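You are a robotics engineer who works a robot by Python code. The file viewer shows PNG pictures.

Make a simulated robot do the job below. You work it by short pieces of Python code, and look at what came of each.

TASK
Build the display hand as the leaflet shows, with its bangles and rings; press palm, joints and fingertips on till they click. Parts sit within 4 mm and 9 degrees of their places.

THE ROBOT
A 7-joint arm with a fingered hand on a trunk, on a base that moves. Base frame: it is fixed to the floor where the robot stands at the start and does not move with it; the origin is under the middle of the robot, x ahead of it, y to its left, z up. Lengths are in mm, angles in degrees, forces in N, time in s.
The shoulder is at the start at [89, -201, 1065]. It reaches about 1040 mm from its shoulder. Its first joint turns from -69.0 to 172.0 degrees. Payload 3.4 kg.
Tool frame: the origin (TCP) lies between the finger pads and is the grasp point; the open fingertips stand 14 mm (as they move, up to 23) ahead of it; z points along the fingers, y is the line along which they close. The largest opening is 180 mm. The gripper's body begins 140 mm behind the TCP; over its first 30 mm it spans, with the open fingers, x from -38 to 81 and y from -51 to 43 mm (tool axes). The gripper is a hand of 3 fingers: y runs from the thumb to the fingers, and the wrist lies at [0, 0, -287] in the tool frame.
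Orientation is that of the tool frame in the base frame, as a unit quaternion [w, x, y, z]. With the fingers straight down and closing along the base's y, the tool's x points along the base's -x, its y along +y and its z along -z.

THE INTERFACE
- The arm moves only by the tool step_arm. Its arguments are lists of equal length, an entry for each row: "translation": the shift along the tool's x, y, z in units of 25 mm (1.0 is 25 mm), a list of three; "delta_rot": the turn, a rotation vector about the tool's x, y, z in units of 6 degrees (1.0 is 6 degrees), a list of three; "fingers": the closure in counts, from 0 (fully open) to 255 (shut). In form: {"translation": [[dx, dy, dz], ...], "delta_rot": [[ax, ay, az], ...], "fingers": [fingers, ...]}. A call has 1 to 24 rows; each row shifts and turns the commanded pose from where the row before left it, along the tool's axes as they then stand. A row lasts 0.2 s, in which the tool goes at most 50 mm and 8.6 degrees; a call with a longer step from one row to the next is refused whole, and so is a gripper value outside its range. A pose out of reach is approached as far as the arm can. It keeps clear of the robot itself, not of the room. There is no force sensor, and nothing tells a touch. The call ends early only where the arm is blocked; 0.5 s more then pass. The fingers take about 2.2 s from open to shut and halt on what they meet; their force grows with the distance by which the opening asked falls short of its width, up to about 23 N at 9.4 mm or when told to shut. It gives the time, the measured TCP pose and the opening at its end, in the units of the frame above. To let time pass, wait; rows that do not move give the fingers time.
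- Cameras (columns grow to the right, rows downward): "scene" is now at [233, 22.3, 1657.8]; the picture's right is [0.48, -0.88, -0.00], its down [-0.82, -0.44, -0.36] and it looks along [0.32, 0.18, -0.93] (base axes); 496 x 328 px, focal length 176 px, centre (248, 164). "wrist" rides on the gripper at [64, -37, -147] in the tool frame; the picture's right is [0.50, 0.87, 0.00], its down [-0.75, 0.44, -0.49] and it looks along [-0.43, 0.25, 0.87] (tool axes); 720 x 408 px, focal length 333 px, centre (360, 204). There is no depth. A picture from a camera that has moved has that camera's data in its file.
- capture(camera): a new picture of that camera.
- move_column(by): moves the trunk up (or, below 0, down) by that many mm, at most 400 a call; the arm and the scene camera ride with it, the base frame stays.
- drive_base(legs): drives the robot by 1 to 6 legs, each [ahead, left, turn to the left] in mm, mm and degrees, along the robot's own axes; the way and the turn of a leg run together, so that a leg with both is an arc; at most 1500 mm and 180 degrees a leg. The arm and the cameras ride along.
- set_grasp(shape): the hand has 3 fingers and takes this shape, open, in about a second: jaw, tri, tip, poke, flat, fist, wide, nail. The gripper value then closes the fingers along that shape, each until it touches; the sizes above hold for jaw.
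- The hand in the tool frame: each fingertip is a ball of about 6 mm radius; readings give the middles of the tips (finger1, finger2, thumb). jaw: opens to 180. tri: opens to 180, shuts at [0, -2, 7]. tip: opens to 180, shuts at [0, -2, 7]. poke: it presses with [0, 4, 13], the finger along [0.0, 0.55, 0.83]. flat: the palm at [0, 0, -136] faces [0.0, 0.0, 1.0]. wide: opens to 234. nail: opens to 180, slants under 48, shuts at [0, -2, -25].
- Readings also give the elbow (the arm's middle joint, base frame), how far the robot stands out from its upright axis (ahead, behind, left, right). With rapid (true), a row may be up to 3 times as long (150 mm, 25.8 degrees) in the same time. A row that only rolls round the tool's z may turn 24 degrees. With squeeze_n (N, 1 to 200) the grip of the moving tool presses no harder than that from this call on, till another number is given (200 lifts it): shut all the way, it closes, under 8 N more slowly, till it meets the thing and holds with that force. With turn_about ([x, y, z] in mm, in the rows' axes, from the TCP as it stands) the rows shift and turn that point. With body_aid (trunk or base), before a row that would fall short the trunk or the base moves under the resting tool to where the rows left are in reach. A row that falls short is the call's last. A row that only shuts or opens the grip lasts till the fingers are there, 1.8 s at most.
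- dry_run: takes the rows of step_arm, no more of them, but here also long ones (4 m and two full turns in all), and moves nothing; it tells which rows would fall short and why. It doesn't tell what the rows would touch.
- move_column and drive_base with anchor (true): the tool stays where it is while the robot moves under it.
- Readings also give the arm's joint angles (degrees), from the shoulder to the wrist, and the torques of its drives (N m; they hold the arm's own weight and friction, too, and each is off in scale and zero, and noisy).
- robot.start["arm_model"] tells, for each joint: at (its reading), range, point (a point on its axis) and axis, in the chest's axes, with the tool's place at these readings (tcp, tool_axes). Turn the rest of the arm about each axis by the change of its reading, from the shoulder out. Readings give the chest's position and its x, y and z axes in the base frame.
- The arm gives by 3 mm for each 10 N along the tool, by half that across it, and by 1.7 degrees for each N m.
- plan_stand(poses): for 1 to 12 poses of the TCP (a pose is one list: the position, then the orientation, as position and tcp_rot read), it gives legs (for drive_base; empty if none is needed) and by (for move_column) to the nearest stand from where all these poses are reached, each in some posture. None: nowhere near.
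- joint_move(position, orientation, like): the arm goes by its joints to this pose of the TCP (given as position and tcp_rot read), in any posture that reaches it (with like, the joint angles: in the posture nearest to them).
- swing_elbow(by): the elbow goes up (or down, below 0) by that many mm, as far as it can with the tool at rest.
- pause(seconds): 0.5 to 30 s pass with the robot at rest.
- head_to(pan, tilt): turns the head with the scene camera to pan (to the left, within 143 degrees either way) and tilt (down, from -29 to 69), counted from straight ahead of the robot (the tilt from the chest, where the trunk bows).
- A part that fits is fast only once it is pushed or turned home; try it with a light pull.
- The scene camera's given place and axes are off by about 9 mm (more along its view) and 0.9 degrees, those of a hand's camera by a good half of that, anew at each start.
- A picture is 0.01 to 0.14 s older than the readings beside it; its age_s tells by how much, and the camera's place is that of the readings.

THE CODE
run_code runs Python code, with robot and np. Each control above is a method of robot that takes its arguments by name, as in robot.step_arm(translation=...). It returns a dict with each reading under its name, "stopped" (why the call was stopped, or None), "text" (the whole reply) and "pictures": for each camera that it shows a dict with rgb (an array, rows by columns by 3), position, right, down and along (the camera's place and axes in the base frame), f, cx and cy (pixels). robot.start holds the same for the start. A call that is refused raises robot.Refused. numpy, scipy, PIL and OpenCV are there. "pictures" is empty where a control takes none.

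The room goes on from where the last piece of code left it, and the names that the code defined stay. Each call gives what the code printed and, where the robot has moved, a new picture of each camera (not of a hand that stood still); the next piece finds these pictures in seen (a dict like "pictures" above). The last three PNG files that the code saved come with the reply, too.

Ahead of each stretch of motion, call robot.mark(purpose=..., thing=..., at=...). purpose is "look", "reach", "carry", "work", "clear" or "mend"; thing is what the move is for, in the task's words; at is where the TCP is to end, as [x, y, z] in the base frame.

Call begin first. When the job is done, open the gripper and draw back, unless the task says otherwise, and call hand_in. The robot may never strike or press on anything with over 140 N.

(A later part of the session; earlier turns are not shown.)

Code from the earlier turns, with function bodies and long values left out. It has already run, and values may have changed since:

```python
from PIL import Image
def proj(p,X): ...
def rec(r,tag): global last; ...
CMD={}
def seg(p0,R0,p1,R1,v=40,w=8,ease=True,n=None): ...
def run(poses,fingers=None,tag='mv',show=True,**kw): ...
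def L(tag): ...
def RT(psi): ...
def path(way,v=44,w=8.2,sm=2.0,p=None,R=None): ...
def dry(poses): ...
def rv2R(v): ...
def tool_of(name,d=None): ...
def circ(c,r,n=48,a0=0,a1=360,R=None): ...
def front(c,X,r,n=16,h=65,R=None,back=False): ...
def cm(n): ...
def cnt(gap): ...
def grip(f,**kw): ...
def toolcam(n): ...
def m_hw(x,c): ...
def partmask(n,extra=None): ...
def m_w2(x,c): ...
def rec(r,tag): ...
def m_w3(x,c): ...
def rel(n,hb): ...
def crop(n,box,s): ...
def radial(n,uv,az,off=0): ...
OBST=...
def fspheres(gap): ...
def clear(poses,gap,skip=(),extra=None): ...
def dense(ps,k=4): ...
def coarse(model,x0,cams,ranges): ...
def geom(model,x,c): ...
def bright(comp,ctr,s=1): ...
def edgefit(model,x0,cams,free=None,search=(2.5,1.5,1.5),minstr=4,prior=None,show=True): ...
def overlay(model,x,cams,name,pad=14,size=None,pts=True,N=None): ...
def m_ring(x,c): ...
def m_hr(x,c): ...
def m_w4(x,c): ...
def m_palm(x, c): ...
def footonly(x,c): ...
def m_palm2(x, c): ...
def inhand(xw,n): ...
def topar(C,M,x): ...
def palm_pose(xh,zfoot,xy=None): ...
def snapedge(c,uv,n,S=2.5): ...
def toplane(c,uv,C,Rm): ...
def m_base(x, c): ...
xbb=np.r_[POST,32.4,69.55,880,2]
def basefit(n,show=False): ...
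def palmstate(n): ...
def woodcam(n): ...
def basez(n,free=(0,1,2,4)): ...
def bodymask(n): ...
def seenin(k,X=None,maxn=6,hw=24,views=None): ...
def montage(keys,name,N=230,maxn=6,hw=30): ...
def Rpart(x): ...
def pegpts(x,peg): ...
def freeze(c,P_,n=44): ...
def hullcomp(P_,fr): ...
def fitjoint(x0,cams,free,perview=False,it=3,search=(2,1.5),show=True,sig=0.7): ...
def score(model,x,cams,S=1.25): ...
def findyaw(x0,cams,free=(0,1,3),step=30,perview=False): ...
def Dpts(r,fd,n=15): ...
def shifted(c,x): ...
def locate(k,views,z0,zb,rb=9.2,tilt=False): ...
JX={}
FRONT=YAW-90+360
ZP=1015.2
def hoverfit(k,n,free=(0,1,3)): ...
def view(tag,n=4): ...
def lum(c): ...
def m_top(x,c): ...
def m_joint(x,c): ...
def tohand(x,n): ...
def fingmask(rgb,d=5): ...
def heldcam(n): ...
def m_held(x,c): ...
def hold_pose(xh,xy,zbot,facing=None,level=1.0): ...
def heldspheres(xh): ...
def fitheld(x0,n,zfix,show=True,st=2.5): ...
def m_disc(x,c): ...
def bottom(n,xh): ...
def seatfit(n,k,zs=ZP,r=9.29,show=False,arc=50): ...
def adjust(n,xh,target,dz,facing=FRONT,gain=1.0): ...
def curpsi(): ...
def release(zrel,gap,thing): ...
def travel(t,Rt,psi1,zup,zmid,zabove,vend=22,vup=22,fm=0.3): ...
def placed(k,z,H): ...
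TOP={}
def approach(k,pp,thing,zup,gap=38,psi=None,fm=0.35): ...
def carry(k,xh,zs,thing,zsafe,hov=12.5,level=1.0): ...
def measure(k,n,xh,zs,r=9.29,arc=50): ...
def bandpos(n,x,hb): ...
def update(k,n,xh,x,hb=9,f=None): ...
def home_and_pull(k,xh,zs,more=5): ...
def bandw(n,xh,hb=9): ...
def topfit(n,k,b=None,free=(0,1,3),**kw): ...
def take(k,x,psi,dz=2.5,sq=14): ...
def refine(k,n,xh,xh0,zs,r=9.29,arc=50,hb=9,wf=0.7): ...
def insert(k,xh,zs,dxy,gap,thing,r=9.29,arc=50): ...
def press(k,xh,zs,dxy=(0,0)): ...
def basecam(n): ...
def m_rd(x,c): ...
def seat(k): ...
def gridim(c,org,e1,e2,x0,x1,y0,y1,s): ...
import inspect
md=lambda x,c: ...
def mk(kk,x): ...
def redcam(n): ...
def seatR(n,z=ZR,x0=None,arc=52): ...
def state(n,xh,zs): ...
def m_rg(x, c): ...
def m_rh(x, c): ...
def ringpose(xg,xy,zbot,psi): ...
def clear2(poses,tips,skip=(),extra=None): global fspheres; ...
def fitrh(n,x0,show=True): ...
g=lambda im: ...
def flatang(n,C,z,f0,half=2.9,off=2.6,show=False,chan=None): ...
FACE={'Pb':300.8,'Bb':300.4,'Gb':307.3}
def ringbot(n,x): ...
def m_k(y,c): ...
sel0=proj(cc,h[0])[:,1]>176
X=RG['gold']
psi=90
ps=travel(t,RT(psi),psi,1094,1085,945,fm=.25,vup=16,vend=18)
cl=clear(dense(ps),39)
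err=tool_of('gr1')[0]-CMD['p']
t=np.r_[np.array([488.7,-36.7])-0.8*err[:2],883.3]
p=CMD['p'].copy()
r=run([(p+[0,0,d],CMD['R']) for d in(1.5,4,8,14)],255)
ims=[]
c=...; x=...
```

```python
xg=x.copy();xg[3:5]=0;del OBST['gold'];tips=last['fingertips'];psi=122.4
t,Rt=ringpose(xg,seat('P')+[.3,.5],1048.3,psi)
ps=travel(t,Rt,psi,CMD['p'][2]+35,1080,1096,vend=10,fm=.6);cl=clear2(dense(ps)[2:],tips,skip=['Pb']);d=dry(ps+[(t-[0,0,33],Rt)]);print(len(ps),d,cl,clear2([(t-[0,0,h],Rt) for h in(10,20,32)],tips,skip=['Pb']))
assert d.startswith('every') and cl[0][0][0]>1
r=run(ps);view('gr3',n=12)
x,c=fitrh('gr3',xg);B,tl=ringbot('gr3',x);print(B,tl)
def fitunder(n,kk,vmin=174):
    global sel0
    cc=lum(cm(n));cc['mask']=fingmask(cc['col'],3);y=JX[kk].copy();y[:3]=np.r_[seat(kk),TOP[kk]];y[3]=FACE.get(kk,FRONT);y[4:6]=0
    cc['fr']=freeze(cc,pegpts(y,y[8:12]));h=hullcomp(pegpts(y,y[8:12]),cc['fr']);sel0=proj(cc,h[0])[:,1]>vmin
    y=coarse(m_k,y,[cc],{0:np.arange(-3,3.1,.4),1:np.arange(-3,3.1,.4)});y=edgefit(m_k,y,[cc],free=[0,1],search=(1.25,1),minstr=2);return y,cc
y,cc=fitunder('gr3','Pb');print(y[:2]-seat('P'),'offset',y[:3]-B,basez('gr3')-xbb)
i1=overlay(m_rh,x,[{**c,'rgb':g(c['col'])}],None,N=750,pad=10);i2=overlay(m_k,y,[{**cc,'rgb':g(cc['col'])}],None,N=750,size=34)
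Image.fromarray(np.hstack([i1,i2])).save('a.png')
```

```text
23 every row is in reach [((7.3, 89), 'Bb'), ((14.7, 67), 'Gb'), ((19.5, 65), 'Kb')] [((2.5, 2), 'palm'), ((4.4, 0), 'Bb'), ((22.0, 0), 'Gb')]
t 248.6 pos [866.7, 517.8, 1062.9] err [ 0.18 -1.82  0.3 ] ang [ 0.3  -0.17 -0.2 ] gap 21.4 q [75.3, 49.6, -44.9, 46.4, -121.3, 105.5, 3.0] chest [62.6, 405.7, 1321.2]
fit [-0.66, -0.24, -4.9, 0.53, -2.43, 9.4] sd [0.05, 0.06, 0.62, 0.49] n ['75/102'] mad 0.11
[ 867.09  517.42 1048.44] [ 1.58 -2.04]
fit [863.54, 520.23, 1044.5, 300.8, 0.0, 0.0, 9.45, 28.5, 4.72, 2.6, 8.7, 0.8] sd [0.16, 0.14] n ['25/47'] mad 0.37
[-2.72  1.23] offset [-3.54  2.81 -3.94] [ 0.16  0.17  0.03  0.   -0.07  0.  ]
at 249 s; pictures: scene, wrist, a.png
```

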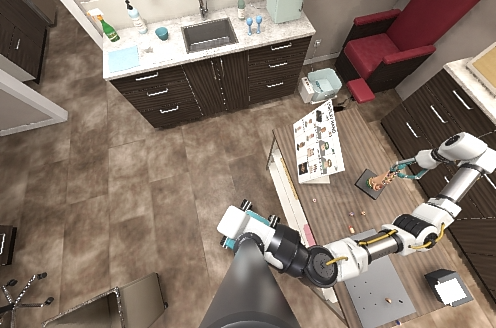

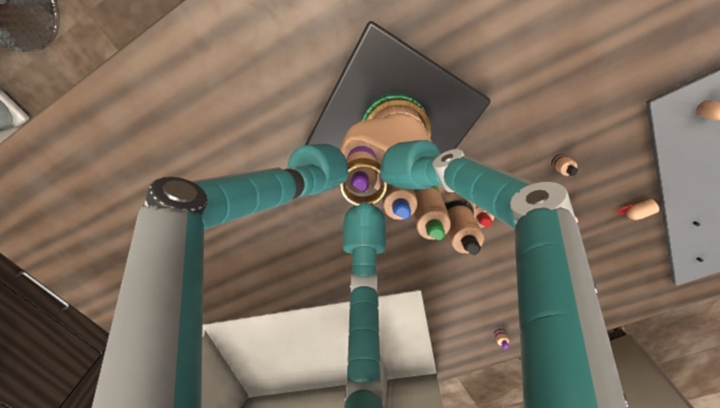

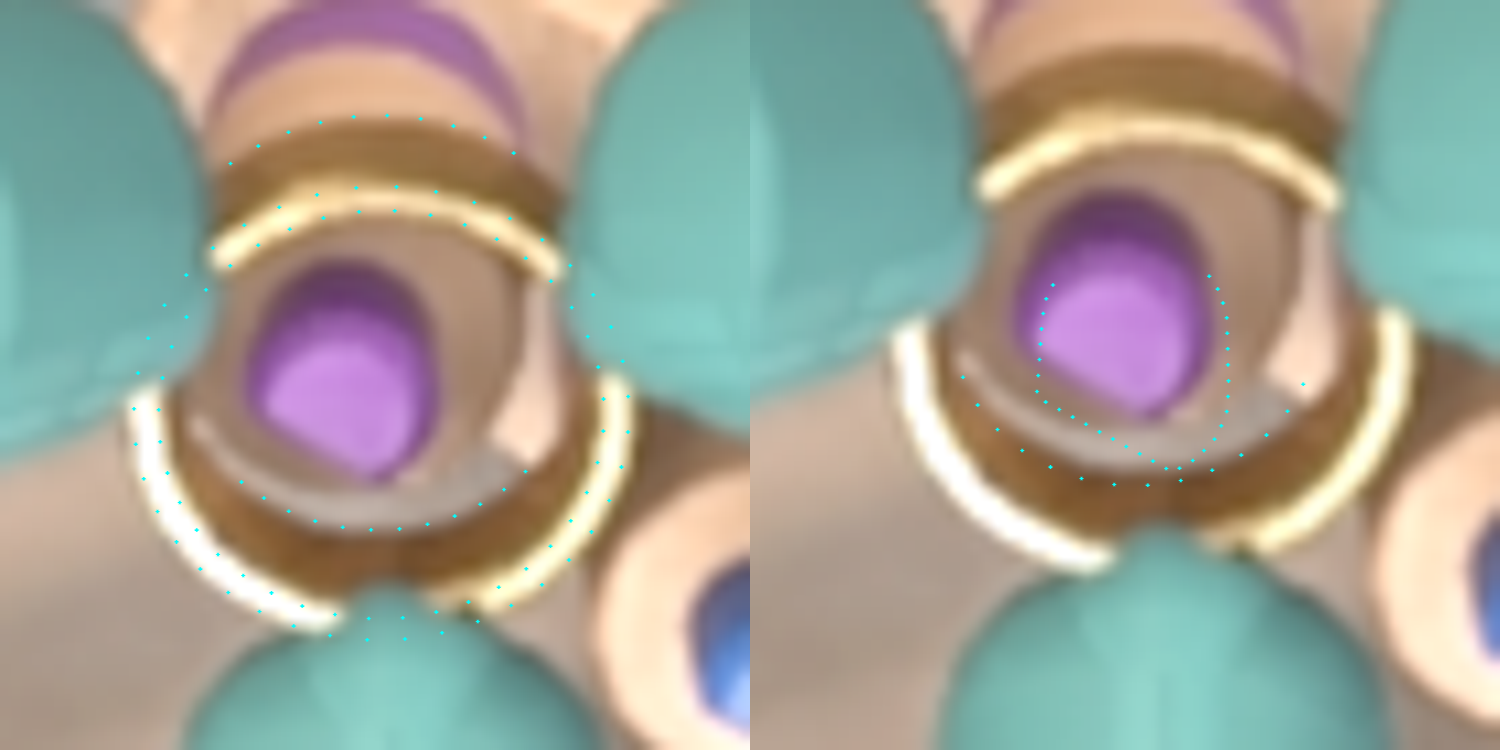

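```python
def chan(c,kk):
    a=c['rgb'].astype(np.float32);R_,G_,B_=a[...,0],a[...,1],a[...,2]
    w={'P':(B_-G_+20)*3,'B':(B_-R_+50)*1.5,'G':(G_-R_+40)*2,'K':255-(R_-B_)*4-R_*.3,'R':(R_-G_-30)*3}[kk[0]]
    return {**c,'rgb':np.repeat(np.clip(w,0,255)[...,None],3,2).astype(np.float32),'col':c['rgb']}
def m_peg(y,c):
    h=hullcomp(pegpts(y,y[8:12]),c['fr']);return [(h[0],h[1])]
def fitpeg(n,kk,y0=None,free=(0,1),rng=3):
    c=chan(cm(n),kk);c['mask']=fingmask(c['col'],3) if kk[0]!='G' else None
    if y0 is None:y=JX[kk].copy();y[:3]=np.r_[seat(kk),TOP[kk]];y[3]=FACE.get(kk,FRONT);y[4:6]=0
    else:y=np.array(y0,float)
    c['fr']=freeze(c,pegpts(y,y[8:12]));y=coarse(m_peg,y,[c],{0:np.arange(-rng,rng+.1,.5),1:np.arange(-rng,rng+.1,.5)})
    c['fr']=freeze(c,pegpts(y,y[8:12]));y=edgefit(m_peg,y,[c],free=list(free),search=(1.5,1.25),minstr=3);return y,c
y,cc=fitpeg('gr3','Pb');print(y[:2]-seat('P'),'offset',y[:3]-B)
overlay(lambda y,c:m_peg(y,c)+[circ(y[:3],9.3,30)],y,[{**cc,'rgb':g(cc['col'])}],'a.png',N=750,size=34)
```

```text
fit [866.45, 519.87, 1044.5, 300.8, 0.0, 0.0, 9.45, 28.5, 4.72, 2.6, 8.7, 0.8] sd [0.1, 0.07] n ['42/44'] mad 0.17
[0.18 0.87] offset [-0.64  2.45 -3.94]
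at 249 s; pictures: a.png
```

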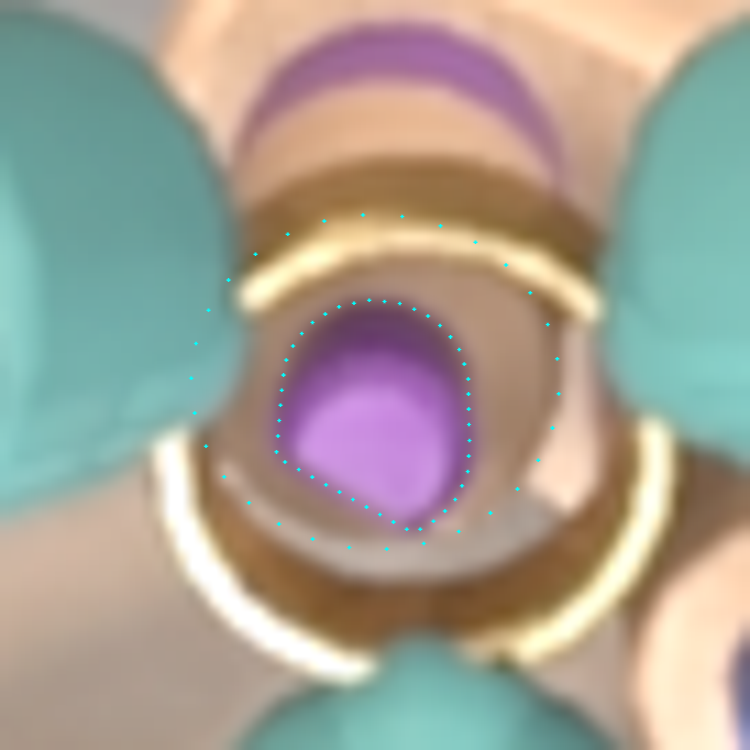

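```python
p=CMD['p'].copy();Rt=CMD['R'];r=run(seg(p,Rt,p+[-.5,2.1,-2.5],Rt,n=2));view('gr4',n=12)
x,c=fitrh('gr4',x);B,tl=ringbot('gr4',x);y,cc=fitpeg('gr4','Pb');print(B,tl,y[:2]-seat('P'),'offset',y[:3]-B)
overlay(lambda y,c:m_peg(y,c)+[circ(y[:3],9.3,30)],y,[{**cc,'rgb':g(cc['col'])}],'a.png',N=750,size=34)
```

```text
t 249.3 pos [866.0, 518.4, 1061.3] err [-0.02 -3.32  1.2 ] ang [-0.31 -0.09 -0.2 ] gap 22.0 q [75.6, 49.1, -45.2, 45.7, -121.7, 105.6, 2.9] chest [62.6, 405.8, 1321.2]
fit [-0.4, -0.33, -4.9, 0.63, -1.76, 9.4] sd [0.05, 0.06, 0.63, 0.48] n ['75/102'] mad 0.13
fit [866.76, 519.16, 1044.5, 300.8, 0.0, 0.0, 9.45, 28.5, 4.72, 2.6, 8.7, 0.8] sd [0.1, 0.08] n ['39/44'] mad 0.22
[ 866.48  518.55 1046.39] [ 1.39 -0.89] [0.5  0.17] offset [ 0.28  0.61 -1.89]
at 249 s; pictures: scene, wrist, a.png
```

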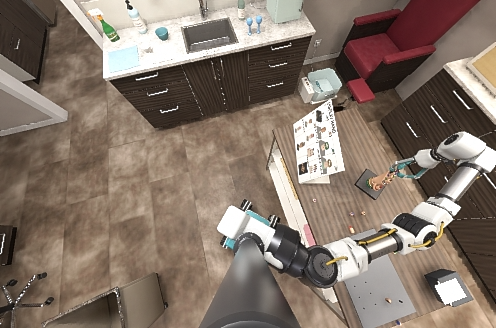

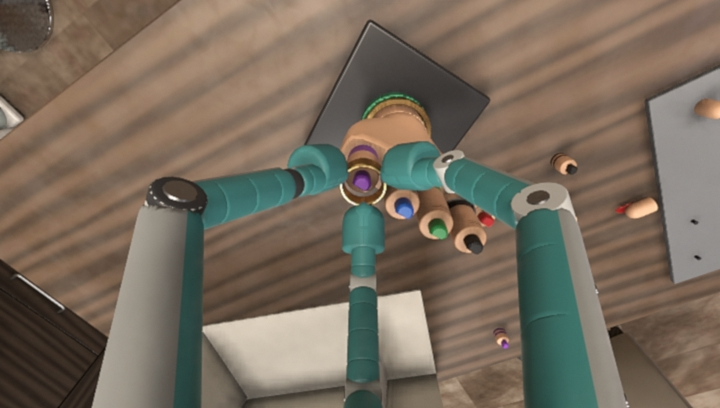

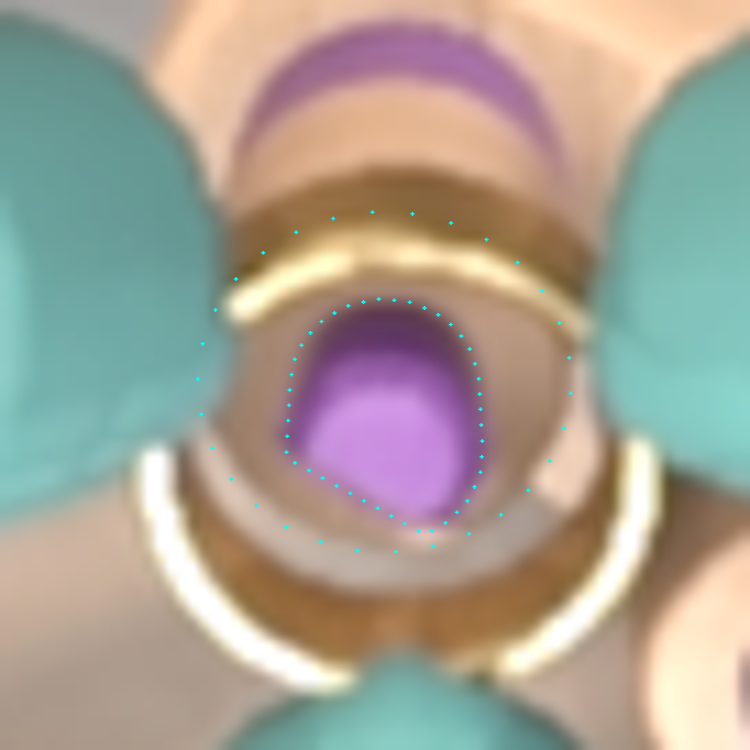

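```python
p=CMD['p'].copy();q=p+[.2,.2,0];r=run([(q-[0,0,d],Rt) for d in(1,2.5,4.5,7,10)]);view('gr5',n=12);print(last['fingertips'],last['joint torques'])
x,c=fitrh('gr5',x);B,tl=ringbot('gr5',x);y,cc=fitpeg('gr5','Pb');print(B,tl,y[:2]-seat('P'),'offset',y[:3]-B)
Image.fromarray(np.hstack([g(crop(n,(325,140,405,220),9)) for n in['gr4','gr5']])).save('a.png')
```

```text
t 250.7 pos [865.5, 519.7, 1054.2] err [-0.72 -2.22  4.1 ] ang [-0.16 -0.05 -0.2 ] gap 21.2 q [74.8, 49.0, -45.3, 45.6, -121.6, 104.8, 2.9] chest [60.8, 406.2, 1322.1]
[[12.3, 8.2, 6.0], [-12.7, 6.7, 5.4], [-0.6, -15.2, 6.1]] [19.37, 5.32, 5.94, 2.48, 0.3, -0.28, 0.06]
fit [1.25, 0.75, -4.9, 1.13, -0.3, 9.4] sd [0.17, 0.12, 0.92, 0.82] n ['45/102'] mad 0.23
fit [864.2, 520.52, 1044.5, 300.8, 0.0, 0.0, 9.45, 28.5, 4.72, 2.6, 8.7, 0.8] sd [0.1, 0.06] n ['38/44'] mad 0.17
[ 864.05  520.46 1039.71] [1.04 0.48] [-2.06  1.52] offset [0.15 0.07 4.79]
at 251 s; pictures: scene, wrist, a.png
```

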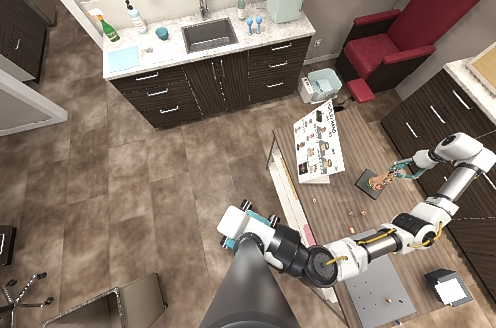

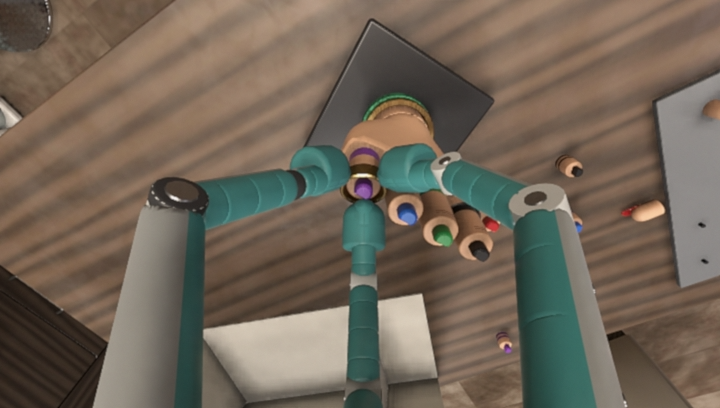

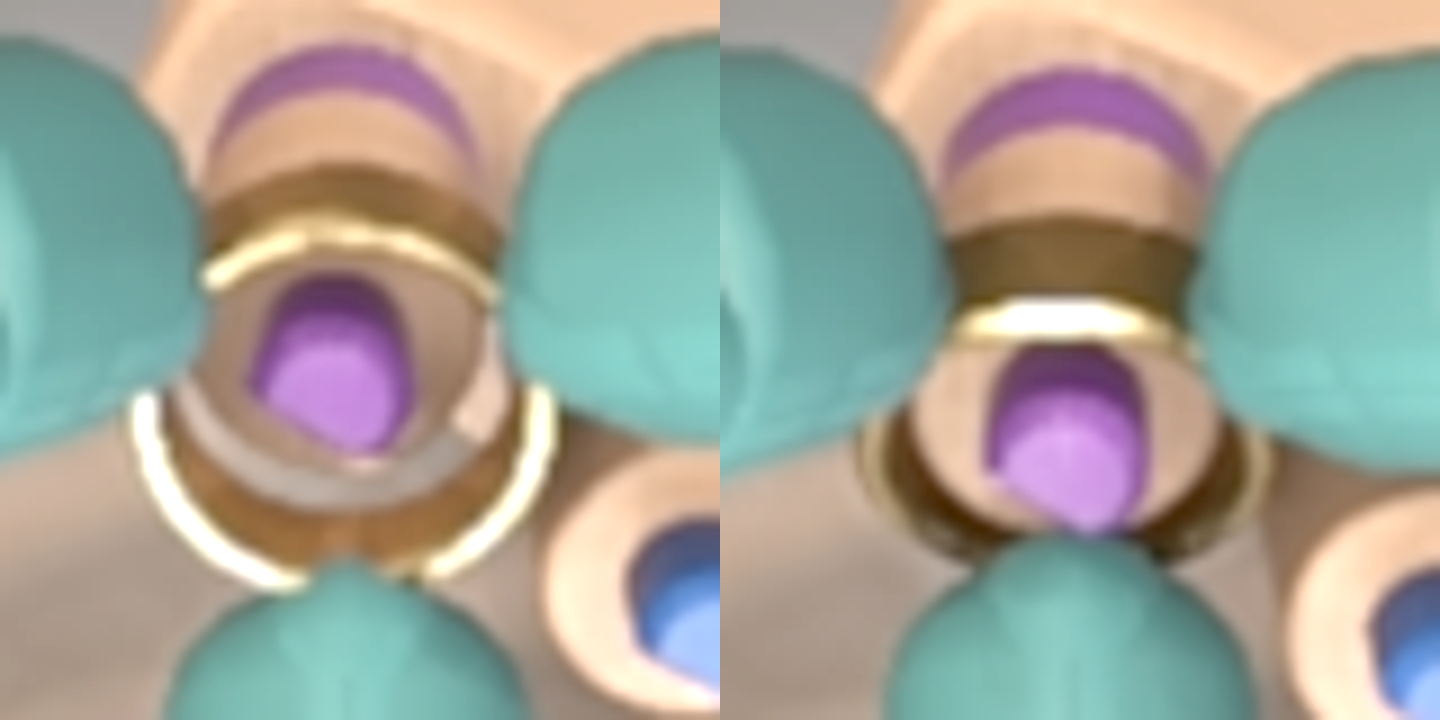

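```python
for n in['gr3','gr4','gr5']:
    b=basez(n);print(n,np.round(b-xbb,2),tool_of(n)[0].round(2))
    for kk in['Pb','Bb','Gb']:
        yy,_=fitpeg(n,kk,rng=4);print('   ',kk,(yy[:2]-seat(kk)).round(2))
c=heldcam('gr5');ax=np.array([np.cos(np.radians(120)),np.sin(np.radians(120))])
best=None
for a in(10,15,20,25,30):
    x0=np.r_[0.5,0.5,-3,ax*a,9.4];xx=coarse(m_rh,x0,[c],{0:np.arange(-3,6.1,.6),1:np.arange(-3,5.1,.6)});xx=edgefit(m_rh,xx,[c],free=[0,1,3,4],search=(1.5,1.25),minstr=2)
overlay(m_rh,xx,[{**c,'rgb':g(c['col'])}],'a.png',N=750,pad=12)
```

```text
gr3 [ 0.16  0.17  0.03  0.   -0.07  0.  ] [ 866.78  517.5  1062.74]
fit [866.45, 519.87, 1044.5, 300.8, 0.0, 0.0, 9.45, 28.5, 4.72, 2.6, 8.7, 0.8] sd [0.1, 0.07] n ['42/44'] mad 0.17
    Pb [0.18 0.87]
fit [845.51, 505.33, 1053.8, 300.4, 0.0, 0.0, 9.45, 37.33, 4.72, 2.6, 8.7, 0.8] sd [0.09, 0.08] n ['44/44'] mad 0.25
    Bb [-0.36 -0.72]
fit [826.46, 494.18, 1056.5, 307.3, 0.0, 0.0, 9.45, 39.76, 4.72, 2.6, 8.7, 0.8] sd [0.1, 0.08] n ['44/44'] mad 0.23
    Gb [0.94 1.04]
gr4 [ 0.49 -0.3   0.03  0.   -0.78  0.  ] [ 866.22  518.59 1060.68]
fit [866.76, 519.16, 1044.5, 300.8, 0.0, 0.0, 9.45, 28.5, 4.72, 2.6, 8.7, 0.8] sd [0.1, 0.08] n ['39/44'] mad 0.22
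    Pb [0.5  0.17]
fit [845.92, 504.7, 1053.8, 300.4, 0.0, 0.0, 9.45, 37.33, 4.72, 2.6, 8.7, 0.8] sd [0.09, 0.09] n ['44/44'] mad 0.26
    Bb [ 0.05 -1.36]
fit [827.03, 493.63, 1056.5, 307.3, 0.0, 0.0, 9.45, 39.76, 4.72, 2.6, 8.7, 0.8] sd [0.12, 0.08] n ['42/44'] mad 0.33
    Gb [1.5  0.49]
gr5 [ 0.26 -0.03  0.02  0.    0.23  0.  ] [ 865.52  519.89 1054.01]
fit [864.2, 520.52, 1044.5, 300.8, 0.0, 0.0, 9.45, 28.5, 4.72, 2.6, 8.7, 0.8] sd [0.1, 0.06] n ['38/44'] mad 0.17
    Pb [-2.06  1.52]
fit [845.2, 505.11, 1053.8, 300.4, 0.0, 0.0, 9.45, 37.33, 4.72, 2.6, 8.7, 0.8] sd [0.08, 0.08] n ['44/44'] mad 0.21
    Bb [-0.68 -0.94]
fit [826.17, 493.83, 1056.5, 307.3, 0.0, 0.0, 9.45, 39.76, 4.72, 2.6, 8.7, 0.8] sd [0.09, 0.07] n ['44/44'] mad 0.22
    Gb [0.64 0.69]
fit [2.15, 1.15, -3.0, -2.74, 6.87, 9.4] sd [0.07, 0.1, 0.84, 0.57] n ['52/102'] mad 0.21
fit [2.19, 1.2, -3.0, -11.28, 5.71, 9.4] sd [0.07, 0.08, 1.0, 0.73] n ['48/102'] mad 0.19
fit [2.33, 1.15, -3.0, -11.83, 17.16, 9.4] sd [0.08, 0.09, 0.99, 0.74] n ['48/102'] mad 0.22
fit [2.07, 1.24, -3.0, -10.08, 22.08, 9.4] sd [0.07, 0.09, 0.89, 0.75] n ['49/102'] mad 0.24
fit [1.79, 0.93, -3.0, -15.59, 26.76, 9.4] sd [0.08, 0.09, 0.79, 0.69] n ['56/102'] mad 0.33
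at 251 s; pictures: a.png
```

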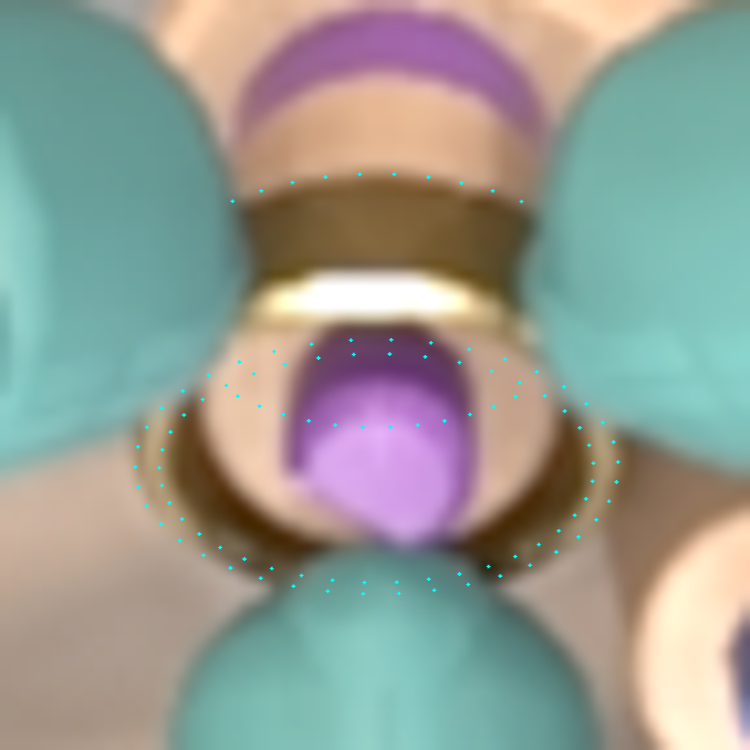

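```python
y5=y.copy();y5[:2]=seat('P')+np.array([.5,.17])+[-.8,.3];c5=cm('gr5');c5['fr']=freeze(c5,pegpts(y5,y5[8:12]))
y4=y.copy();y4[:2]=seat('P')+np.array([.5,.17]);c4=cm('gr4');c4['fr']=freeze(c4,pegpts(y4,y4[8:12]))
mm=lambda y,c:m_peg(y,c)+[circ(y[:3],9.3,30),front(c,np.r_[y[:2]-[.4,0],ZP],9.45,14,60),front(c,np.r_[y[:2]-[.3,0],ZP+10.5],9.45,14,60)]
Image.fromarray(np.hstack([overlay(mm,yy,[{**cc_,'rgb':g(cc_['rgb'])}],None,N=750,size=34) for yy,cc_ in[(y4,c4),(y5,c5)]])).save('a.png')
```

```text
at 251 s; pictures: a.png
```

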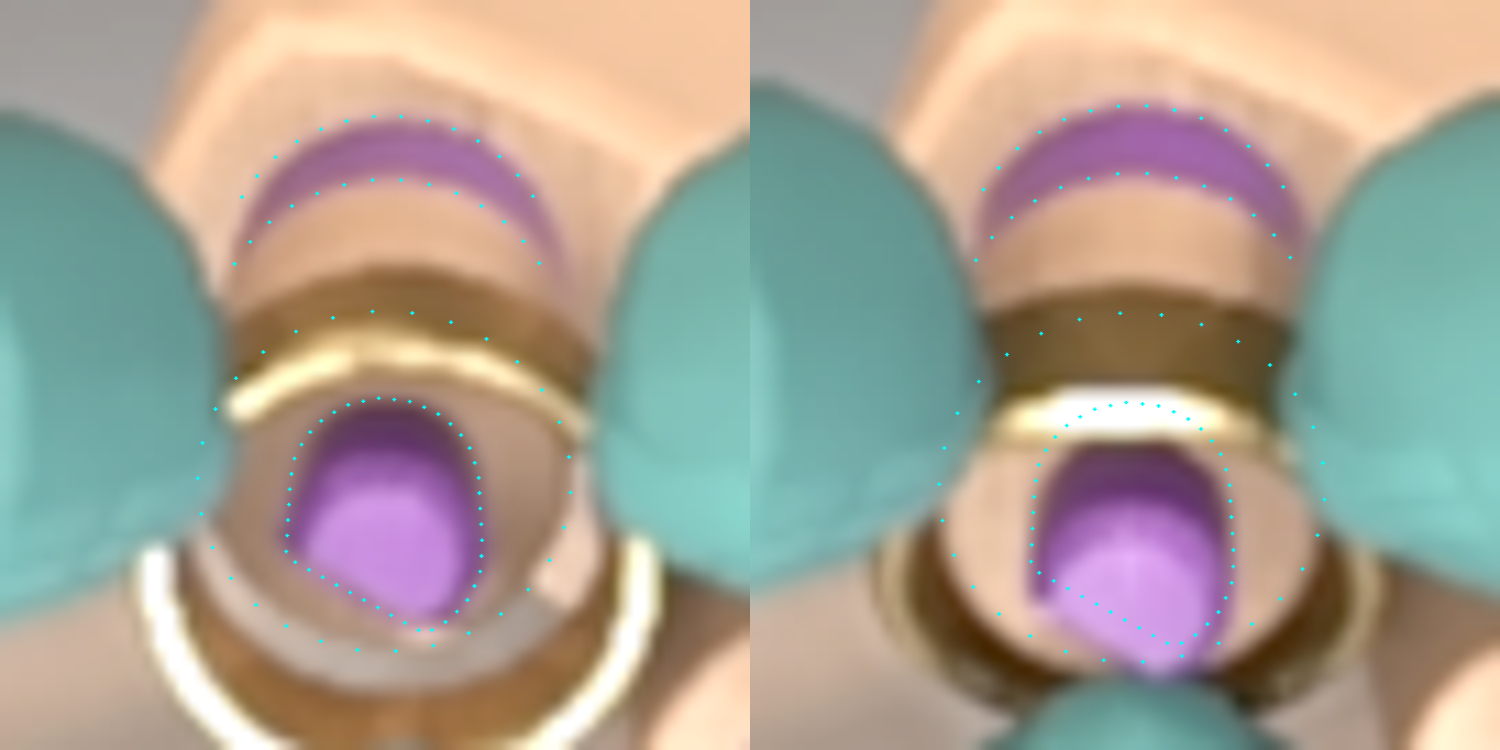

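```python
near=np.array([np.cos(np.radians(332.4)),np.sin(np.radians(332.4)),0])
p=CMD['p'].copy();robot.mark(purpose='mend',thing='gold ring',at=[float(v) for v in p+[0,0,5]+1.5*near])
r=run([(p+[0,0,2.5]+.5*near,Rt),(p+[0,0,5]+1.5*near,Rt)]);view('gr6',n=12);print(last['fingertips'],last['joint torques'])
yb,_=fitpeg('gr6','Bb');d=yb[:2]-seat('B')-[0.05,-1.36];print(d)
y6=y.copy();y6[:2]=seat('P')+np.array([.5,.17])+d;c6=cm('gr6');c6['fr']=freeze(c6,pegpts(y6,y6[8:12]))
Image.fromarray(np.hstack([overlay(mm,yy,[{**cc_,'rgb':g(cc_['rgb'])}],None,N=750,size=34) for yy,cc_ in[(y5,c5),(y6,c6)]])).save('a.png')
```

```text
t 251.4 pos [866.1, 519.5, 1054.1] err [-1.45 -1.73 -1.  ] ang [-0.3   0.17 -0.2 ] gap 20.9 q [75.2, 48.9, -45.4, 45.0, -121.7, 105.0, 2.6] chest [61.1, 406.8, 1320.6]
[[12.3, 8.2, 6.0], [-12.1, 7.6, 7.3], [-0.6, -15.2, 6.1]] [23.23, 8.48, 7.66, 3.8, 0.4, -0.43, 0.06]
fit [845.32, 504.87, 1053.8, 300.4, 0.0, 0.0, 9.45, 37.33, 4.72, 2.6, 8.7, 0.8] sd [0.1, 0.1] n ['44/44'] mad 0.32
[-0.6   0.18]
at 251 s; pictures: scene, wrist, a.png
```

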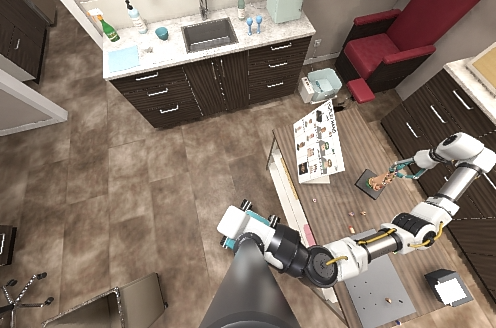

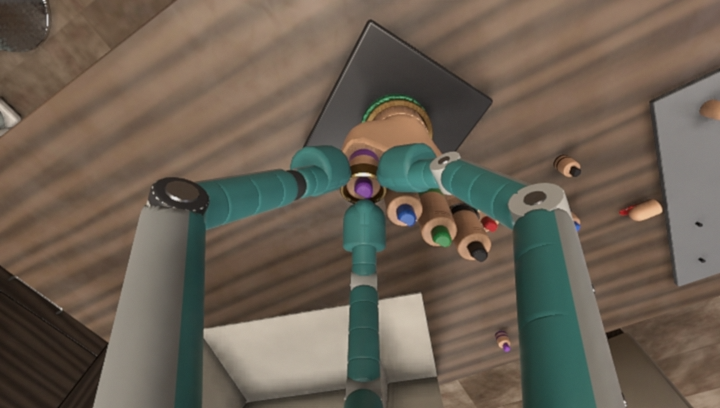

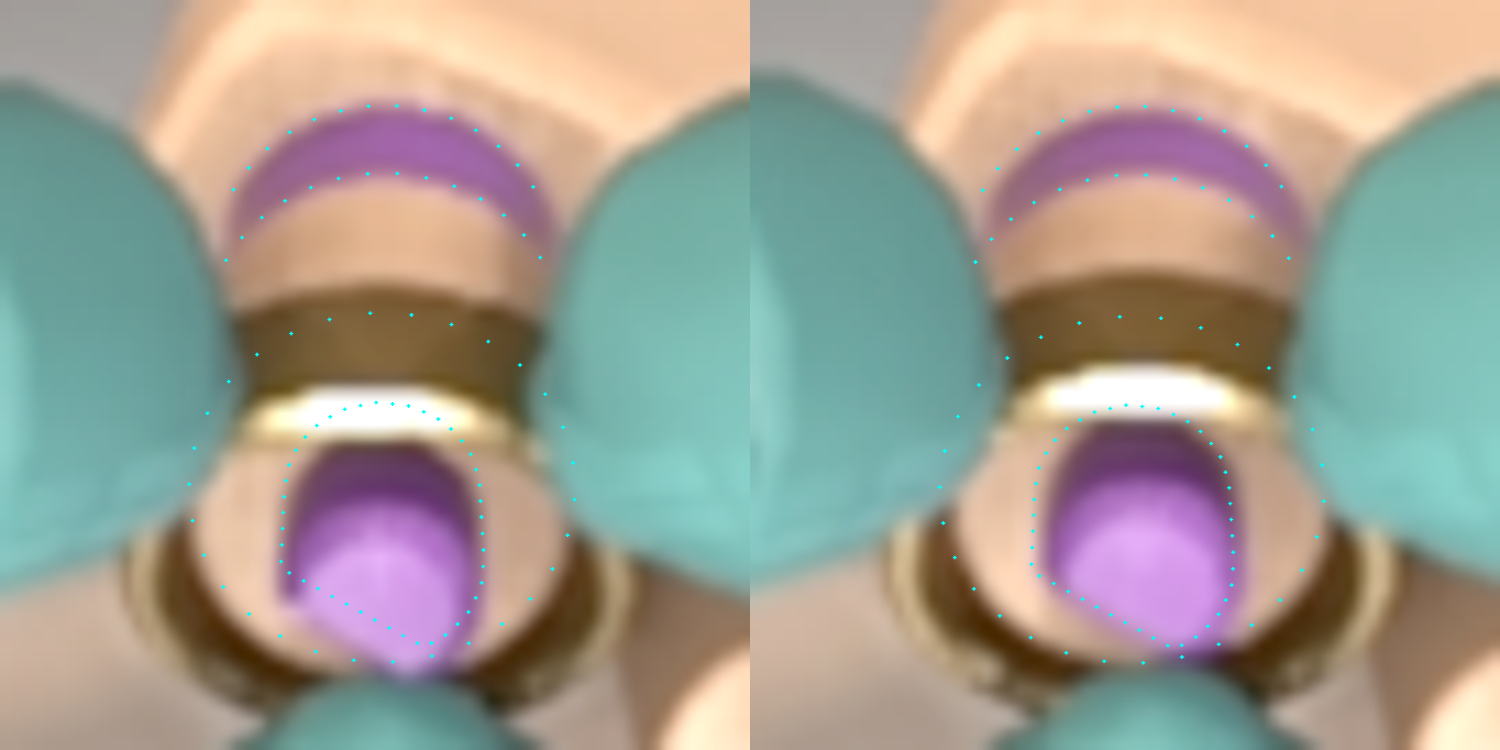

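```python
p=CMD['p'].copy();R0_=CMD['R'].copy();err=tool_of('gr6')[0]-p
Pv=np.r_[seat('P')+[0,.3],1037.5]-9.45*near-err;axv=np.cross([0,0,1],near)
def tipped(a,dz=0):
    Q=rv2R(axv*a);return Pv+Q@(p-Pv)+[0,0,dz],Q@R0_
ps=[tipped(3,0),tipped(7,-.5),tipped(11,-1.2),tipped(14,-2.5)];print(dry(ps),ps[-1][0]-p,clear2([(q+err,R_) for q,R_ in ps],last['fingertips'],skip=['Pb']))
robot.mark(purpose='mend',thing='gold ring',at=[float(v) for v in ps[-1][0]])
r=run(ps);view('gr7',n=12);print(last['fingertips'],last['joint torques'])
yb,_=fitpeg('gr7','Bb');d=yb[:2]-seat('B')-[0.05,-1.36];print(d)
y7=y.copy();y7[:2]=seat('P')+np.array([.5,.17])+d;c7=cm('gr7');c7['fr']=freeze(c7,pegpts(y7,y7[8:12]))
Image.fromarray(np.hstack([overlay(mm,y7,[{**c7,'rgb':g(c7['rgb'])}],None,N=750,size=38,pts=pt) for pt in(True,False)])).save('a.png')
```

```text
every row is in reach [ 3.34 -1.75 -5.32] [((1.6, 3), 'Bb'), ((18.9, 3), 'palm'), ((21.8, 0), 'Gb')]
t 252.9 pos [873.6, 517.2, 1050.5] err [ 2.71 -2.28  0.72] ang [-0.06  0.19  0.15] gap 20.3 q [89.6, 37.1, -46.6, 3.0, -124.0, 102.0, -19.7] chest [62.8, 406.1, 1320.8]
[[11.2, 6.6, 5.3], [-12.6, 8.3, 7.4], [0.5, -14.0, 5.8]] [24.66, -0.47, 1.83, 5.08, 1.01, -0.94, 0.1]
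fit [845.4, 505.41, 1053.8, 300.4, 0.0, 0.0, 9.45, 37.33, 4.72, 2.6, 8.7, 0.8] sd [0.09, 0.06] n ['44/44'] mad 0.12
[-0.52  0.72]
at 253 s; pictures: scene, wrist, a.png
```

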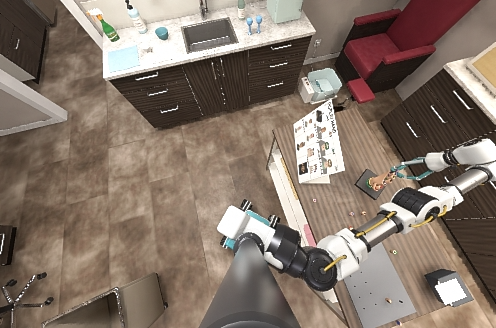

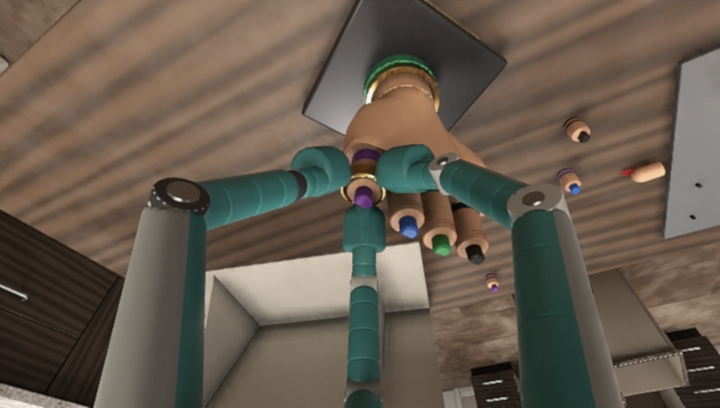

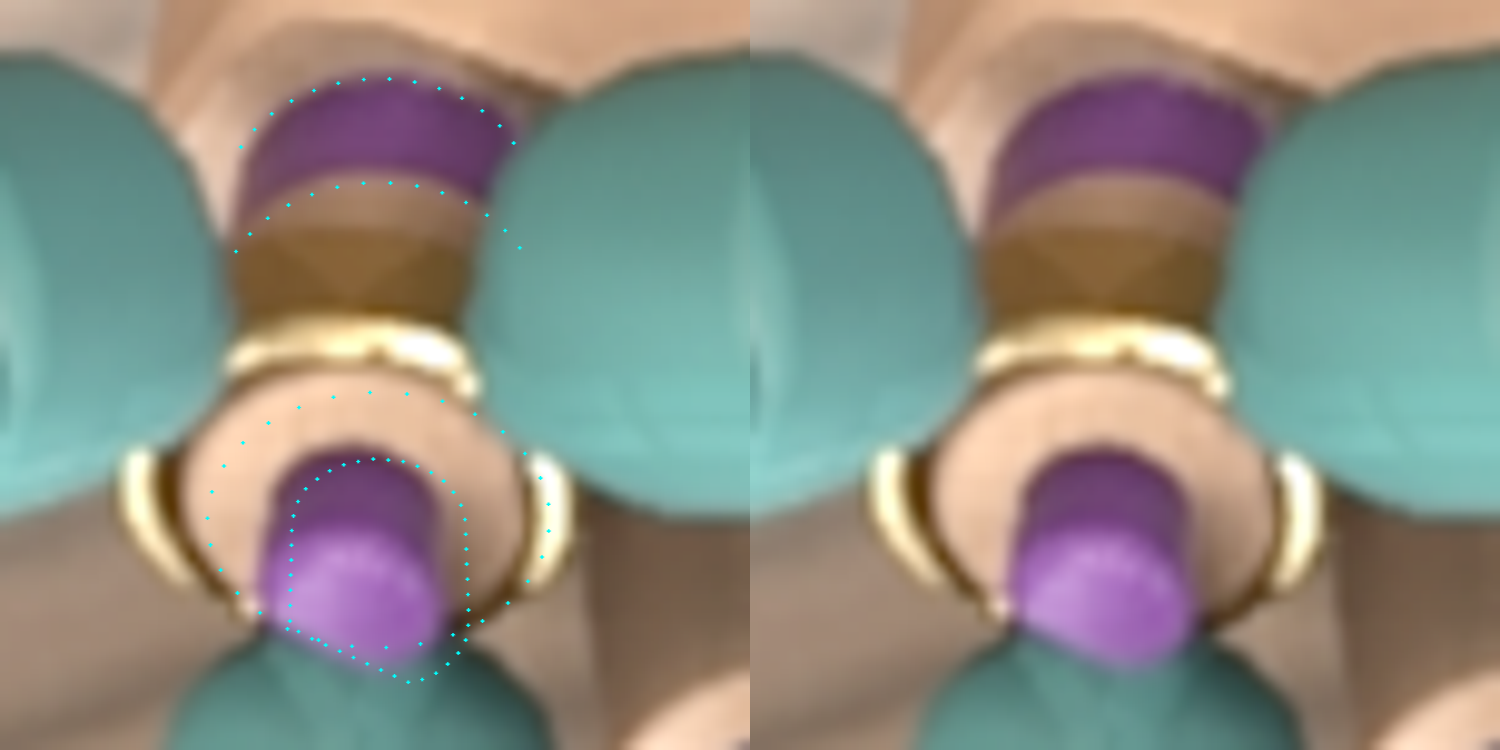

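```python
robot.mark(purpose='clear',thing='gold ring',at=[float(seat('P')[0]),float(seat('P')[1]),1092.])
r=run([(CMD['p'],CMD['R'])],[cnt(34)]);view('gr8',n=12);print(last['fingertips'],last['joint torques'])
yb,_=fitpeg('gr8','Bb');d=yb[:2]-seat('B')-[0.05,-1.36];print(d)
y8=y.copy();y8[:2]=seat('P')+np.array([.5,.17])+d;c8=cm('gr8');c8['fr']=freeze(c8,pegpts(y8,y8[8:12]))
Image.fromarray(np.hstack([overlay(mm,y8,[{**c8,'rgb':g(c8['rgb'])}],None,N=750,size=38,pts=pt) for pt in(True,False)])).save('a.png')
```

```text
t 254.5 pos [875.2, 518.5, 1051.2] err [ 4.31 -0.98  1.42] ang [-0.12  0.09  0.15] gap 33.5 q [89.7, 37.1, -46.6, 3.1, -124.0, 101.9, -19.5] chest [62.4, 406.6, 1321.1]
[[20.0, 12.1, 7.1], [-19.8, 11.8, 7.8], [-0.5, -23.5, 6.5]] [23.63, 0.49, 2.12, 4.84, 0.96, 0.17, 0.11]
fit [845.51, 504.79, 1053.8, 300.4, 0.0, 0.0, 9.45, 37.33, 4.72, 2.6, 8.7, 0.8] sd [0.09, 0.06] n ['44/44'] mad 0.14
[-0.42  0.09]
at 254 s; pictures: scene, wrist, a.png
```

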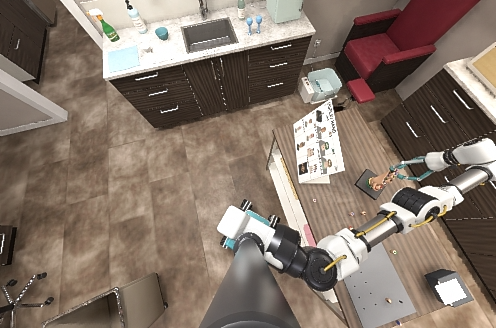

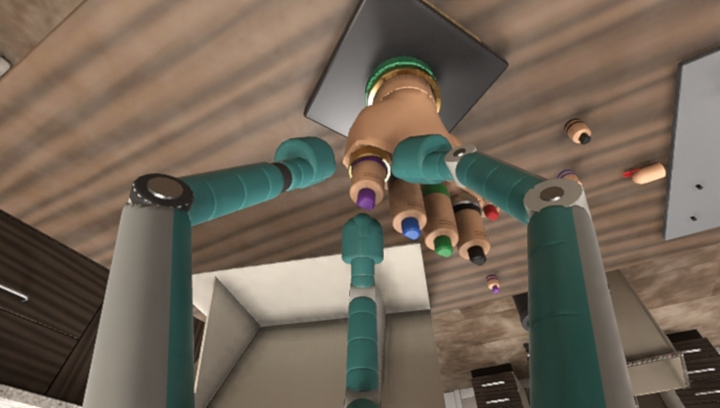

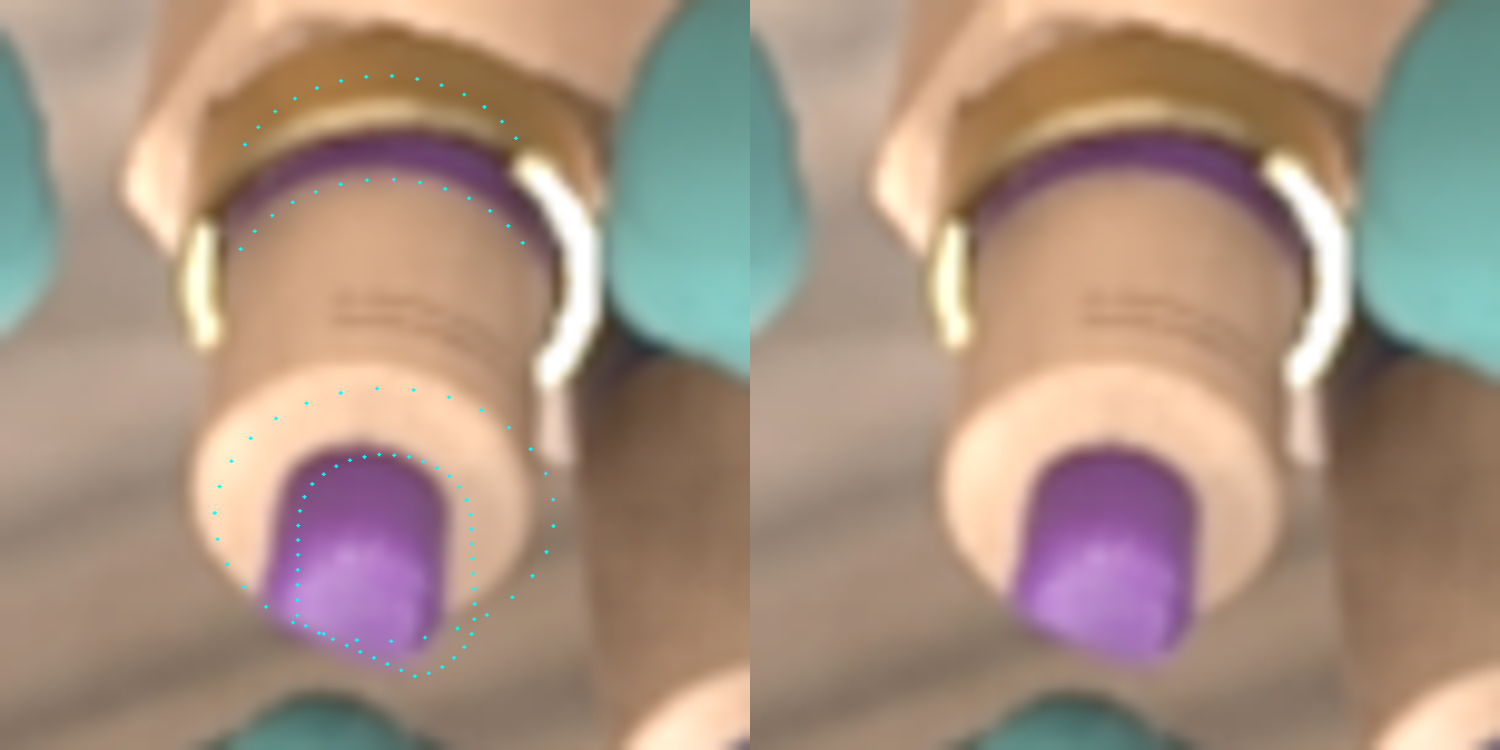

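```python
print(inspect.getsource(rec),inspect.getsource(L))
for kk,vs in[('Pb',range(3,9)),('Bb',range(3,8)),('Gb',range(3,8)),('Kb',range(3,8)),('Rb',range(3,8))]:
    for i in vs:
        n=f'{kk}{i}';l=L(n);print(n,{a:(np.round(b,1).tolist() if a not in('pics','R','cR') and not isinstance(b,(str,dict)) and b is not None else None) for a,b in l.items() if a not in('pics','R','cR','tips','chest')} if i==3 and kk=='Pb' else '',np.round(l['p'],1),end=' ')
        print({a:np.round(l[a],1).tolist() for a in l if a in('cmd','cp','tq','torques')})
```

```text
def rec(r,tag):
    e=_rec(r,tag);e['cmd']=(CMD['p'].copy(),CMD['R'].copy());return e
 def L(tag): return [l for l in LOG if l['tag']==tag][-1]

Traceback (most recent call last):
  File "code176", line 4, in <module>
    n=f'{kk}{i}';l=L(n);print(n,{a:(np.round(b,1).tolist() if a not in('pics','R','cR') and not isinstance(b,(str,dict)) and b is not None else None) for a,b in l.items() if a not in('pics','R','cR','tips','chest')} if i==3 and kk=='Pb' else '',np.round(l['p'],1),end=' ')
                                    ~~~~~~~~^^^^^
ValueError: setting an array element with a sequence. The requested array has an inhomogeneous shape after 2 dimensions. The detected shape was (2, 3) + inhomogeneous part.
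at 254 s; pictures: none, as the robot has not moved
```

```python
print(L('Pb3').keys())
for kk,vs,H in[('Pb',range(3,9),28.5),('Bb',range(3,8),37.33),('Gb',range(3,8),39.76),('Kb',range(3,8),34.41),('Rb',range(3,8),28.82)]:
    for i in vs:
        n=f'{kk}{i}';l=L(n);p_,R_=tool_of(n);b=basez(n);zt=p_[2]-(b[4]-880+(3.5 if kk=='Rb' else 0))
        c=basecam(n)
        print(n,'cmd %.1f tool %.1f give %.1f (read %.1f)'%(l['cmd'][0][2],zt,zt-l['cmd'][0][2],p_[2]-l['cmd'][0][2]),[np.round(l[a],1).tolist() for a in l if a in('tq','torques','tau')])
```

```text
dict_keys(['tag', 'p', 'R', 'pics', 'tips', 'base', 'gap', 'q', 'tq', 'cmd'])
Pb3 cmd 1054.5 tool 1055.0 give 0.5 (read 0.3) [[21.2, 3.0, 8.2, 1.4, 0.9, 0.1, 0.1]]
Pb4 cmd 1052.0 tool 1052.9 give 1.0 (read 1.8) [[22.8, 1.2, 7.3, 1.3, 0.8, 0.1, 0.1]]
Pb5 cmd 1043.5 tool 1047.2 give 3.8 (read 3.6) [[20.3, 1.6, 6.6, 0.9, 0.5, -0.5, 0.1]]
Pb6 cmd 1035.5 tool 1040.6 give 5.2 (read 4.8) [[17.6, 1.8, 5.6, 1.3, 0.6, -0.5, 0.1]]
Pb7 cmd 1030.5 tool 1039.7 give 9.2 (read 9.4) [[13.4, 0.6, 3.7, 0.9, 0.5, -0.4, 0.1]]
Pb8 cmd 1044.5 tool 1041.5 give -3.0 (read -2.6) [[26.5, 3.8, 9.4, 1.7, 0.9, -0.5, 0.1]]
Bb3 cmd 1062.8 tool 1062.3 give -0.5 (read -0.5) [[20.6, 4.5, 8.8, 1.7, 0.9, 0.1, 0.1]]
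Bb4 cmd 1053.8 tool 1057.0 give 3.1 (read 3.3) [[18.0, 4.2, 7.3, 1.4, 0.7, -0.1, 0.1]]
Bb5 cmd 1043.8 tool 1050.3 give 6.4 (read 6.0) [[15.5, 2.5, 5.4, 0.4, 0.2, -0.3, 0.1]]
Bb6 cmd 1038.8 tool 1049.6 give 10.8 (read 10.3) [[10.8, 0.9, 2.8, 0.1, -0.2, -0.5, 0.1]]
Bb7 cmd 1054.4 tool 1051.4 give -3.0 (read -3.2) [[23.0, 6.6, 9.4, 1.4, 0.6, 0.4, 0.2]]
Gb3 cmd 1070.4 tool 1070.1 give -0.3 (read 1.0) [[19.8, 2.9, 9.3, 1.1, 0.8, -0.1, 0.1]]
Gb4 cmd 1056.9 tool 1058.9 give 2.1 (read 2.5) [[18.0, 2.5, 8.2, 0.5, 0.4, -0.6, 0.1]]
Gb5 cmd 1047.9 tool 1052.4 give 4.5 (read 4.9) [[15.6, 3.8, 6.8, 1.0, 0.5, -0.5, 0.1]]
Gb6 cmd 1042.9 tool 1051.6 give 8.7 (read 9.2) [[12.3, 1.5, 4.8, -0.1, 0.2, -0.7, 0.1]]
Gb7 cmd 1056.4 tool 1053.4 give -3.0 (read -2.3) [[23.1, 5.8, 11.4, 1.3, 0.8, 0.0, 0.1]]
Kb3 cmd 1061.0 tool 1060.4 give -0.6 (read -1.2) [[17.2, 8.5, 10.3, 1.3, 1.0, 0.0, 0.1]]
Kb4 cmd 1050.7 tool 1053.3 give 2.6 (read 2.8) [[14.8, 7.3, 8.2, 0.5, 0.6, 0.0, 0.1]]
Kb5 cmd 1041.9 tool 1047.0 give 5.1 (read 4.5) [[12.6, 7.6, 6.4, 0.1, 0.2, -0.0, 0.1]]
Kb6 cmd 1036.9 tool 1046.2 give 9.3 (read 9.1) [[10.5, 5.0, 4.2, -0.3, -0.2, -0.4, 0.1]]
Kb7 cmd 1052.0 tool 1049.1 give -2.9 (read -2.6) [[21.4, 9.7, 13.1, 1.6, 1.2, -0.2, 0.2]]
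Rb3 cmd 1011.7 tool 1011.7 give -0.1 (read -0.0) [[15.7, 10.5, 11.1, 0.8, 1.0, 0.0, 0.1]]
Rb4 cmd 1000.7 tool 1003.2 give 2.5 (read 2.0) [[14.6, 8.8, 9.4, 0.0, 0.4, -0.4, 0.1]]
Rb5 cmd 991.4 tool 996.6 give 5.2 (read 4.5) [[11.5, 9.3, 7.2, 0.7, 0.6, 0.2, 0.1]]
Rb6 cmd 985.9 tool 995.9 give 10.0 (read 10.7) [[8.0, 6.1, 3.9, -0.3, -0.2, -0.6, 0.1]]
Rb7 cmd 1001.6 tool 998.5 give -3.1 (read -3.6) [[19.8, 13.1, 13.8, 0.7, 0.9, -0.1, 0.2]]
at 254 s; pictures: none, as the robot has not moved
```

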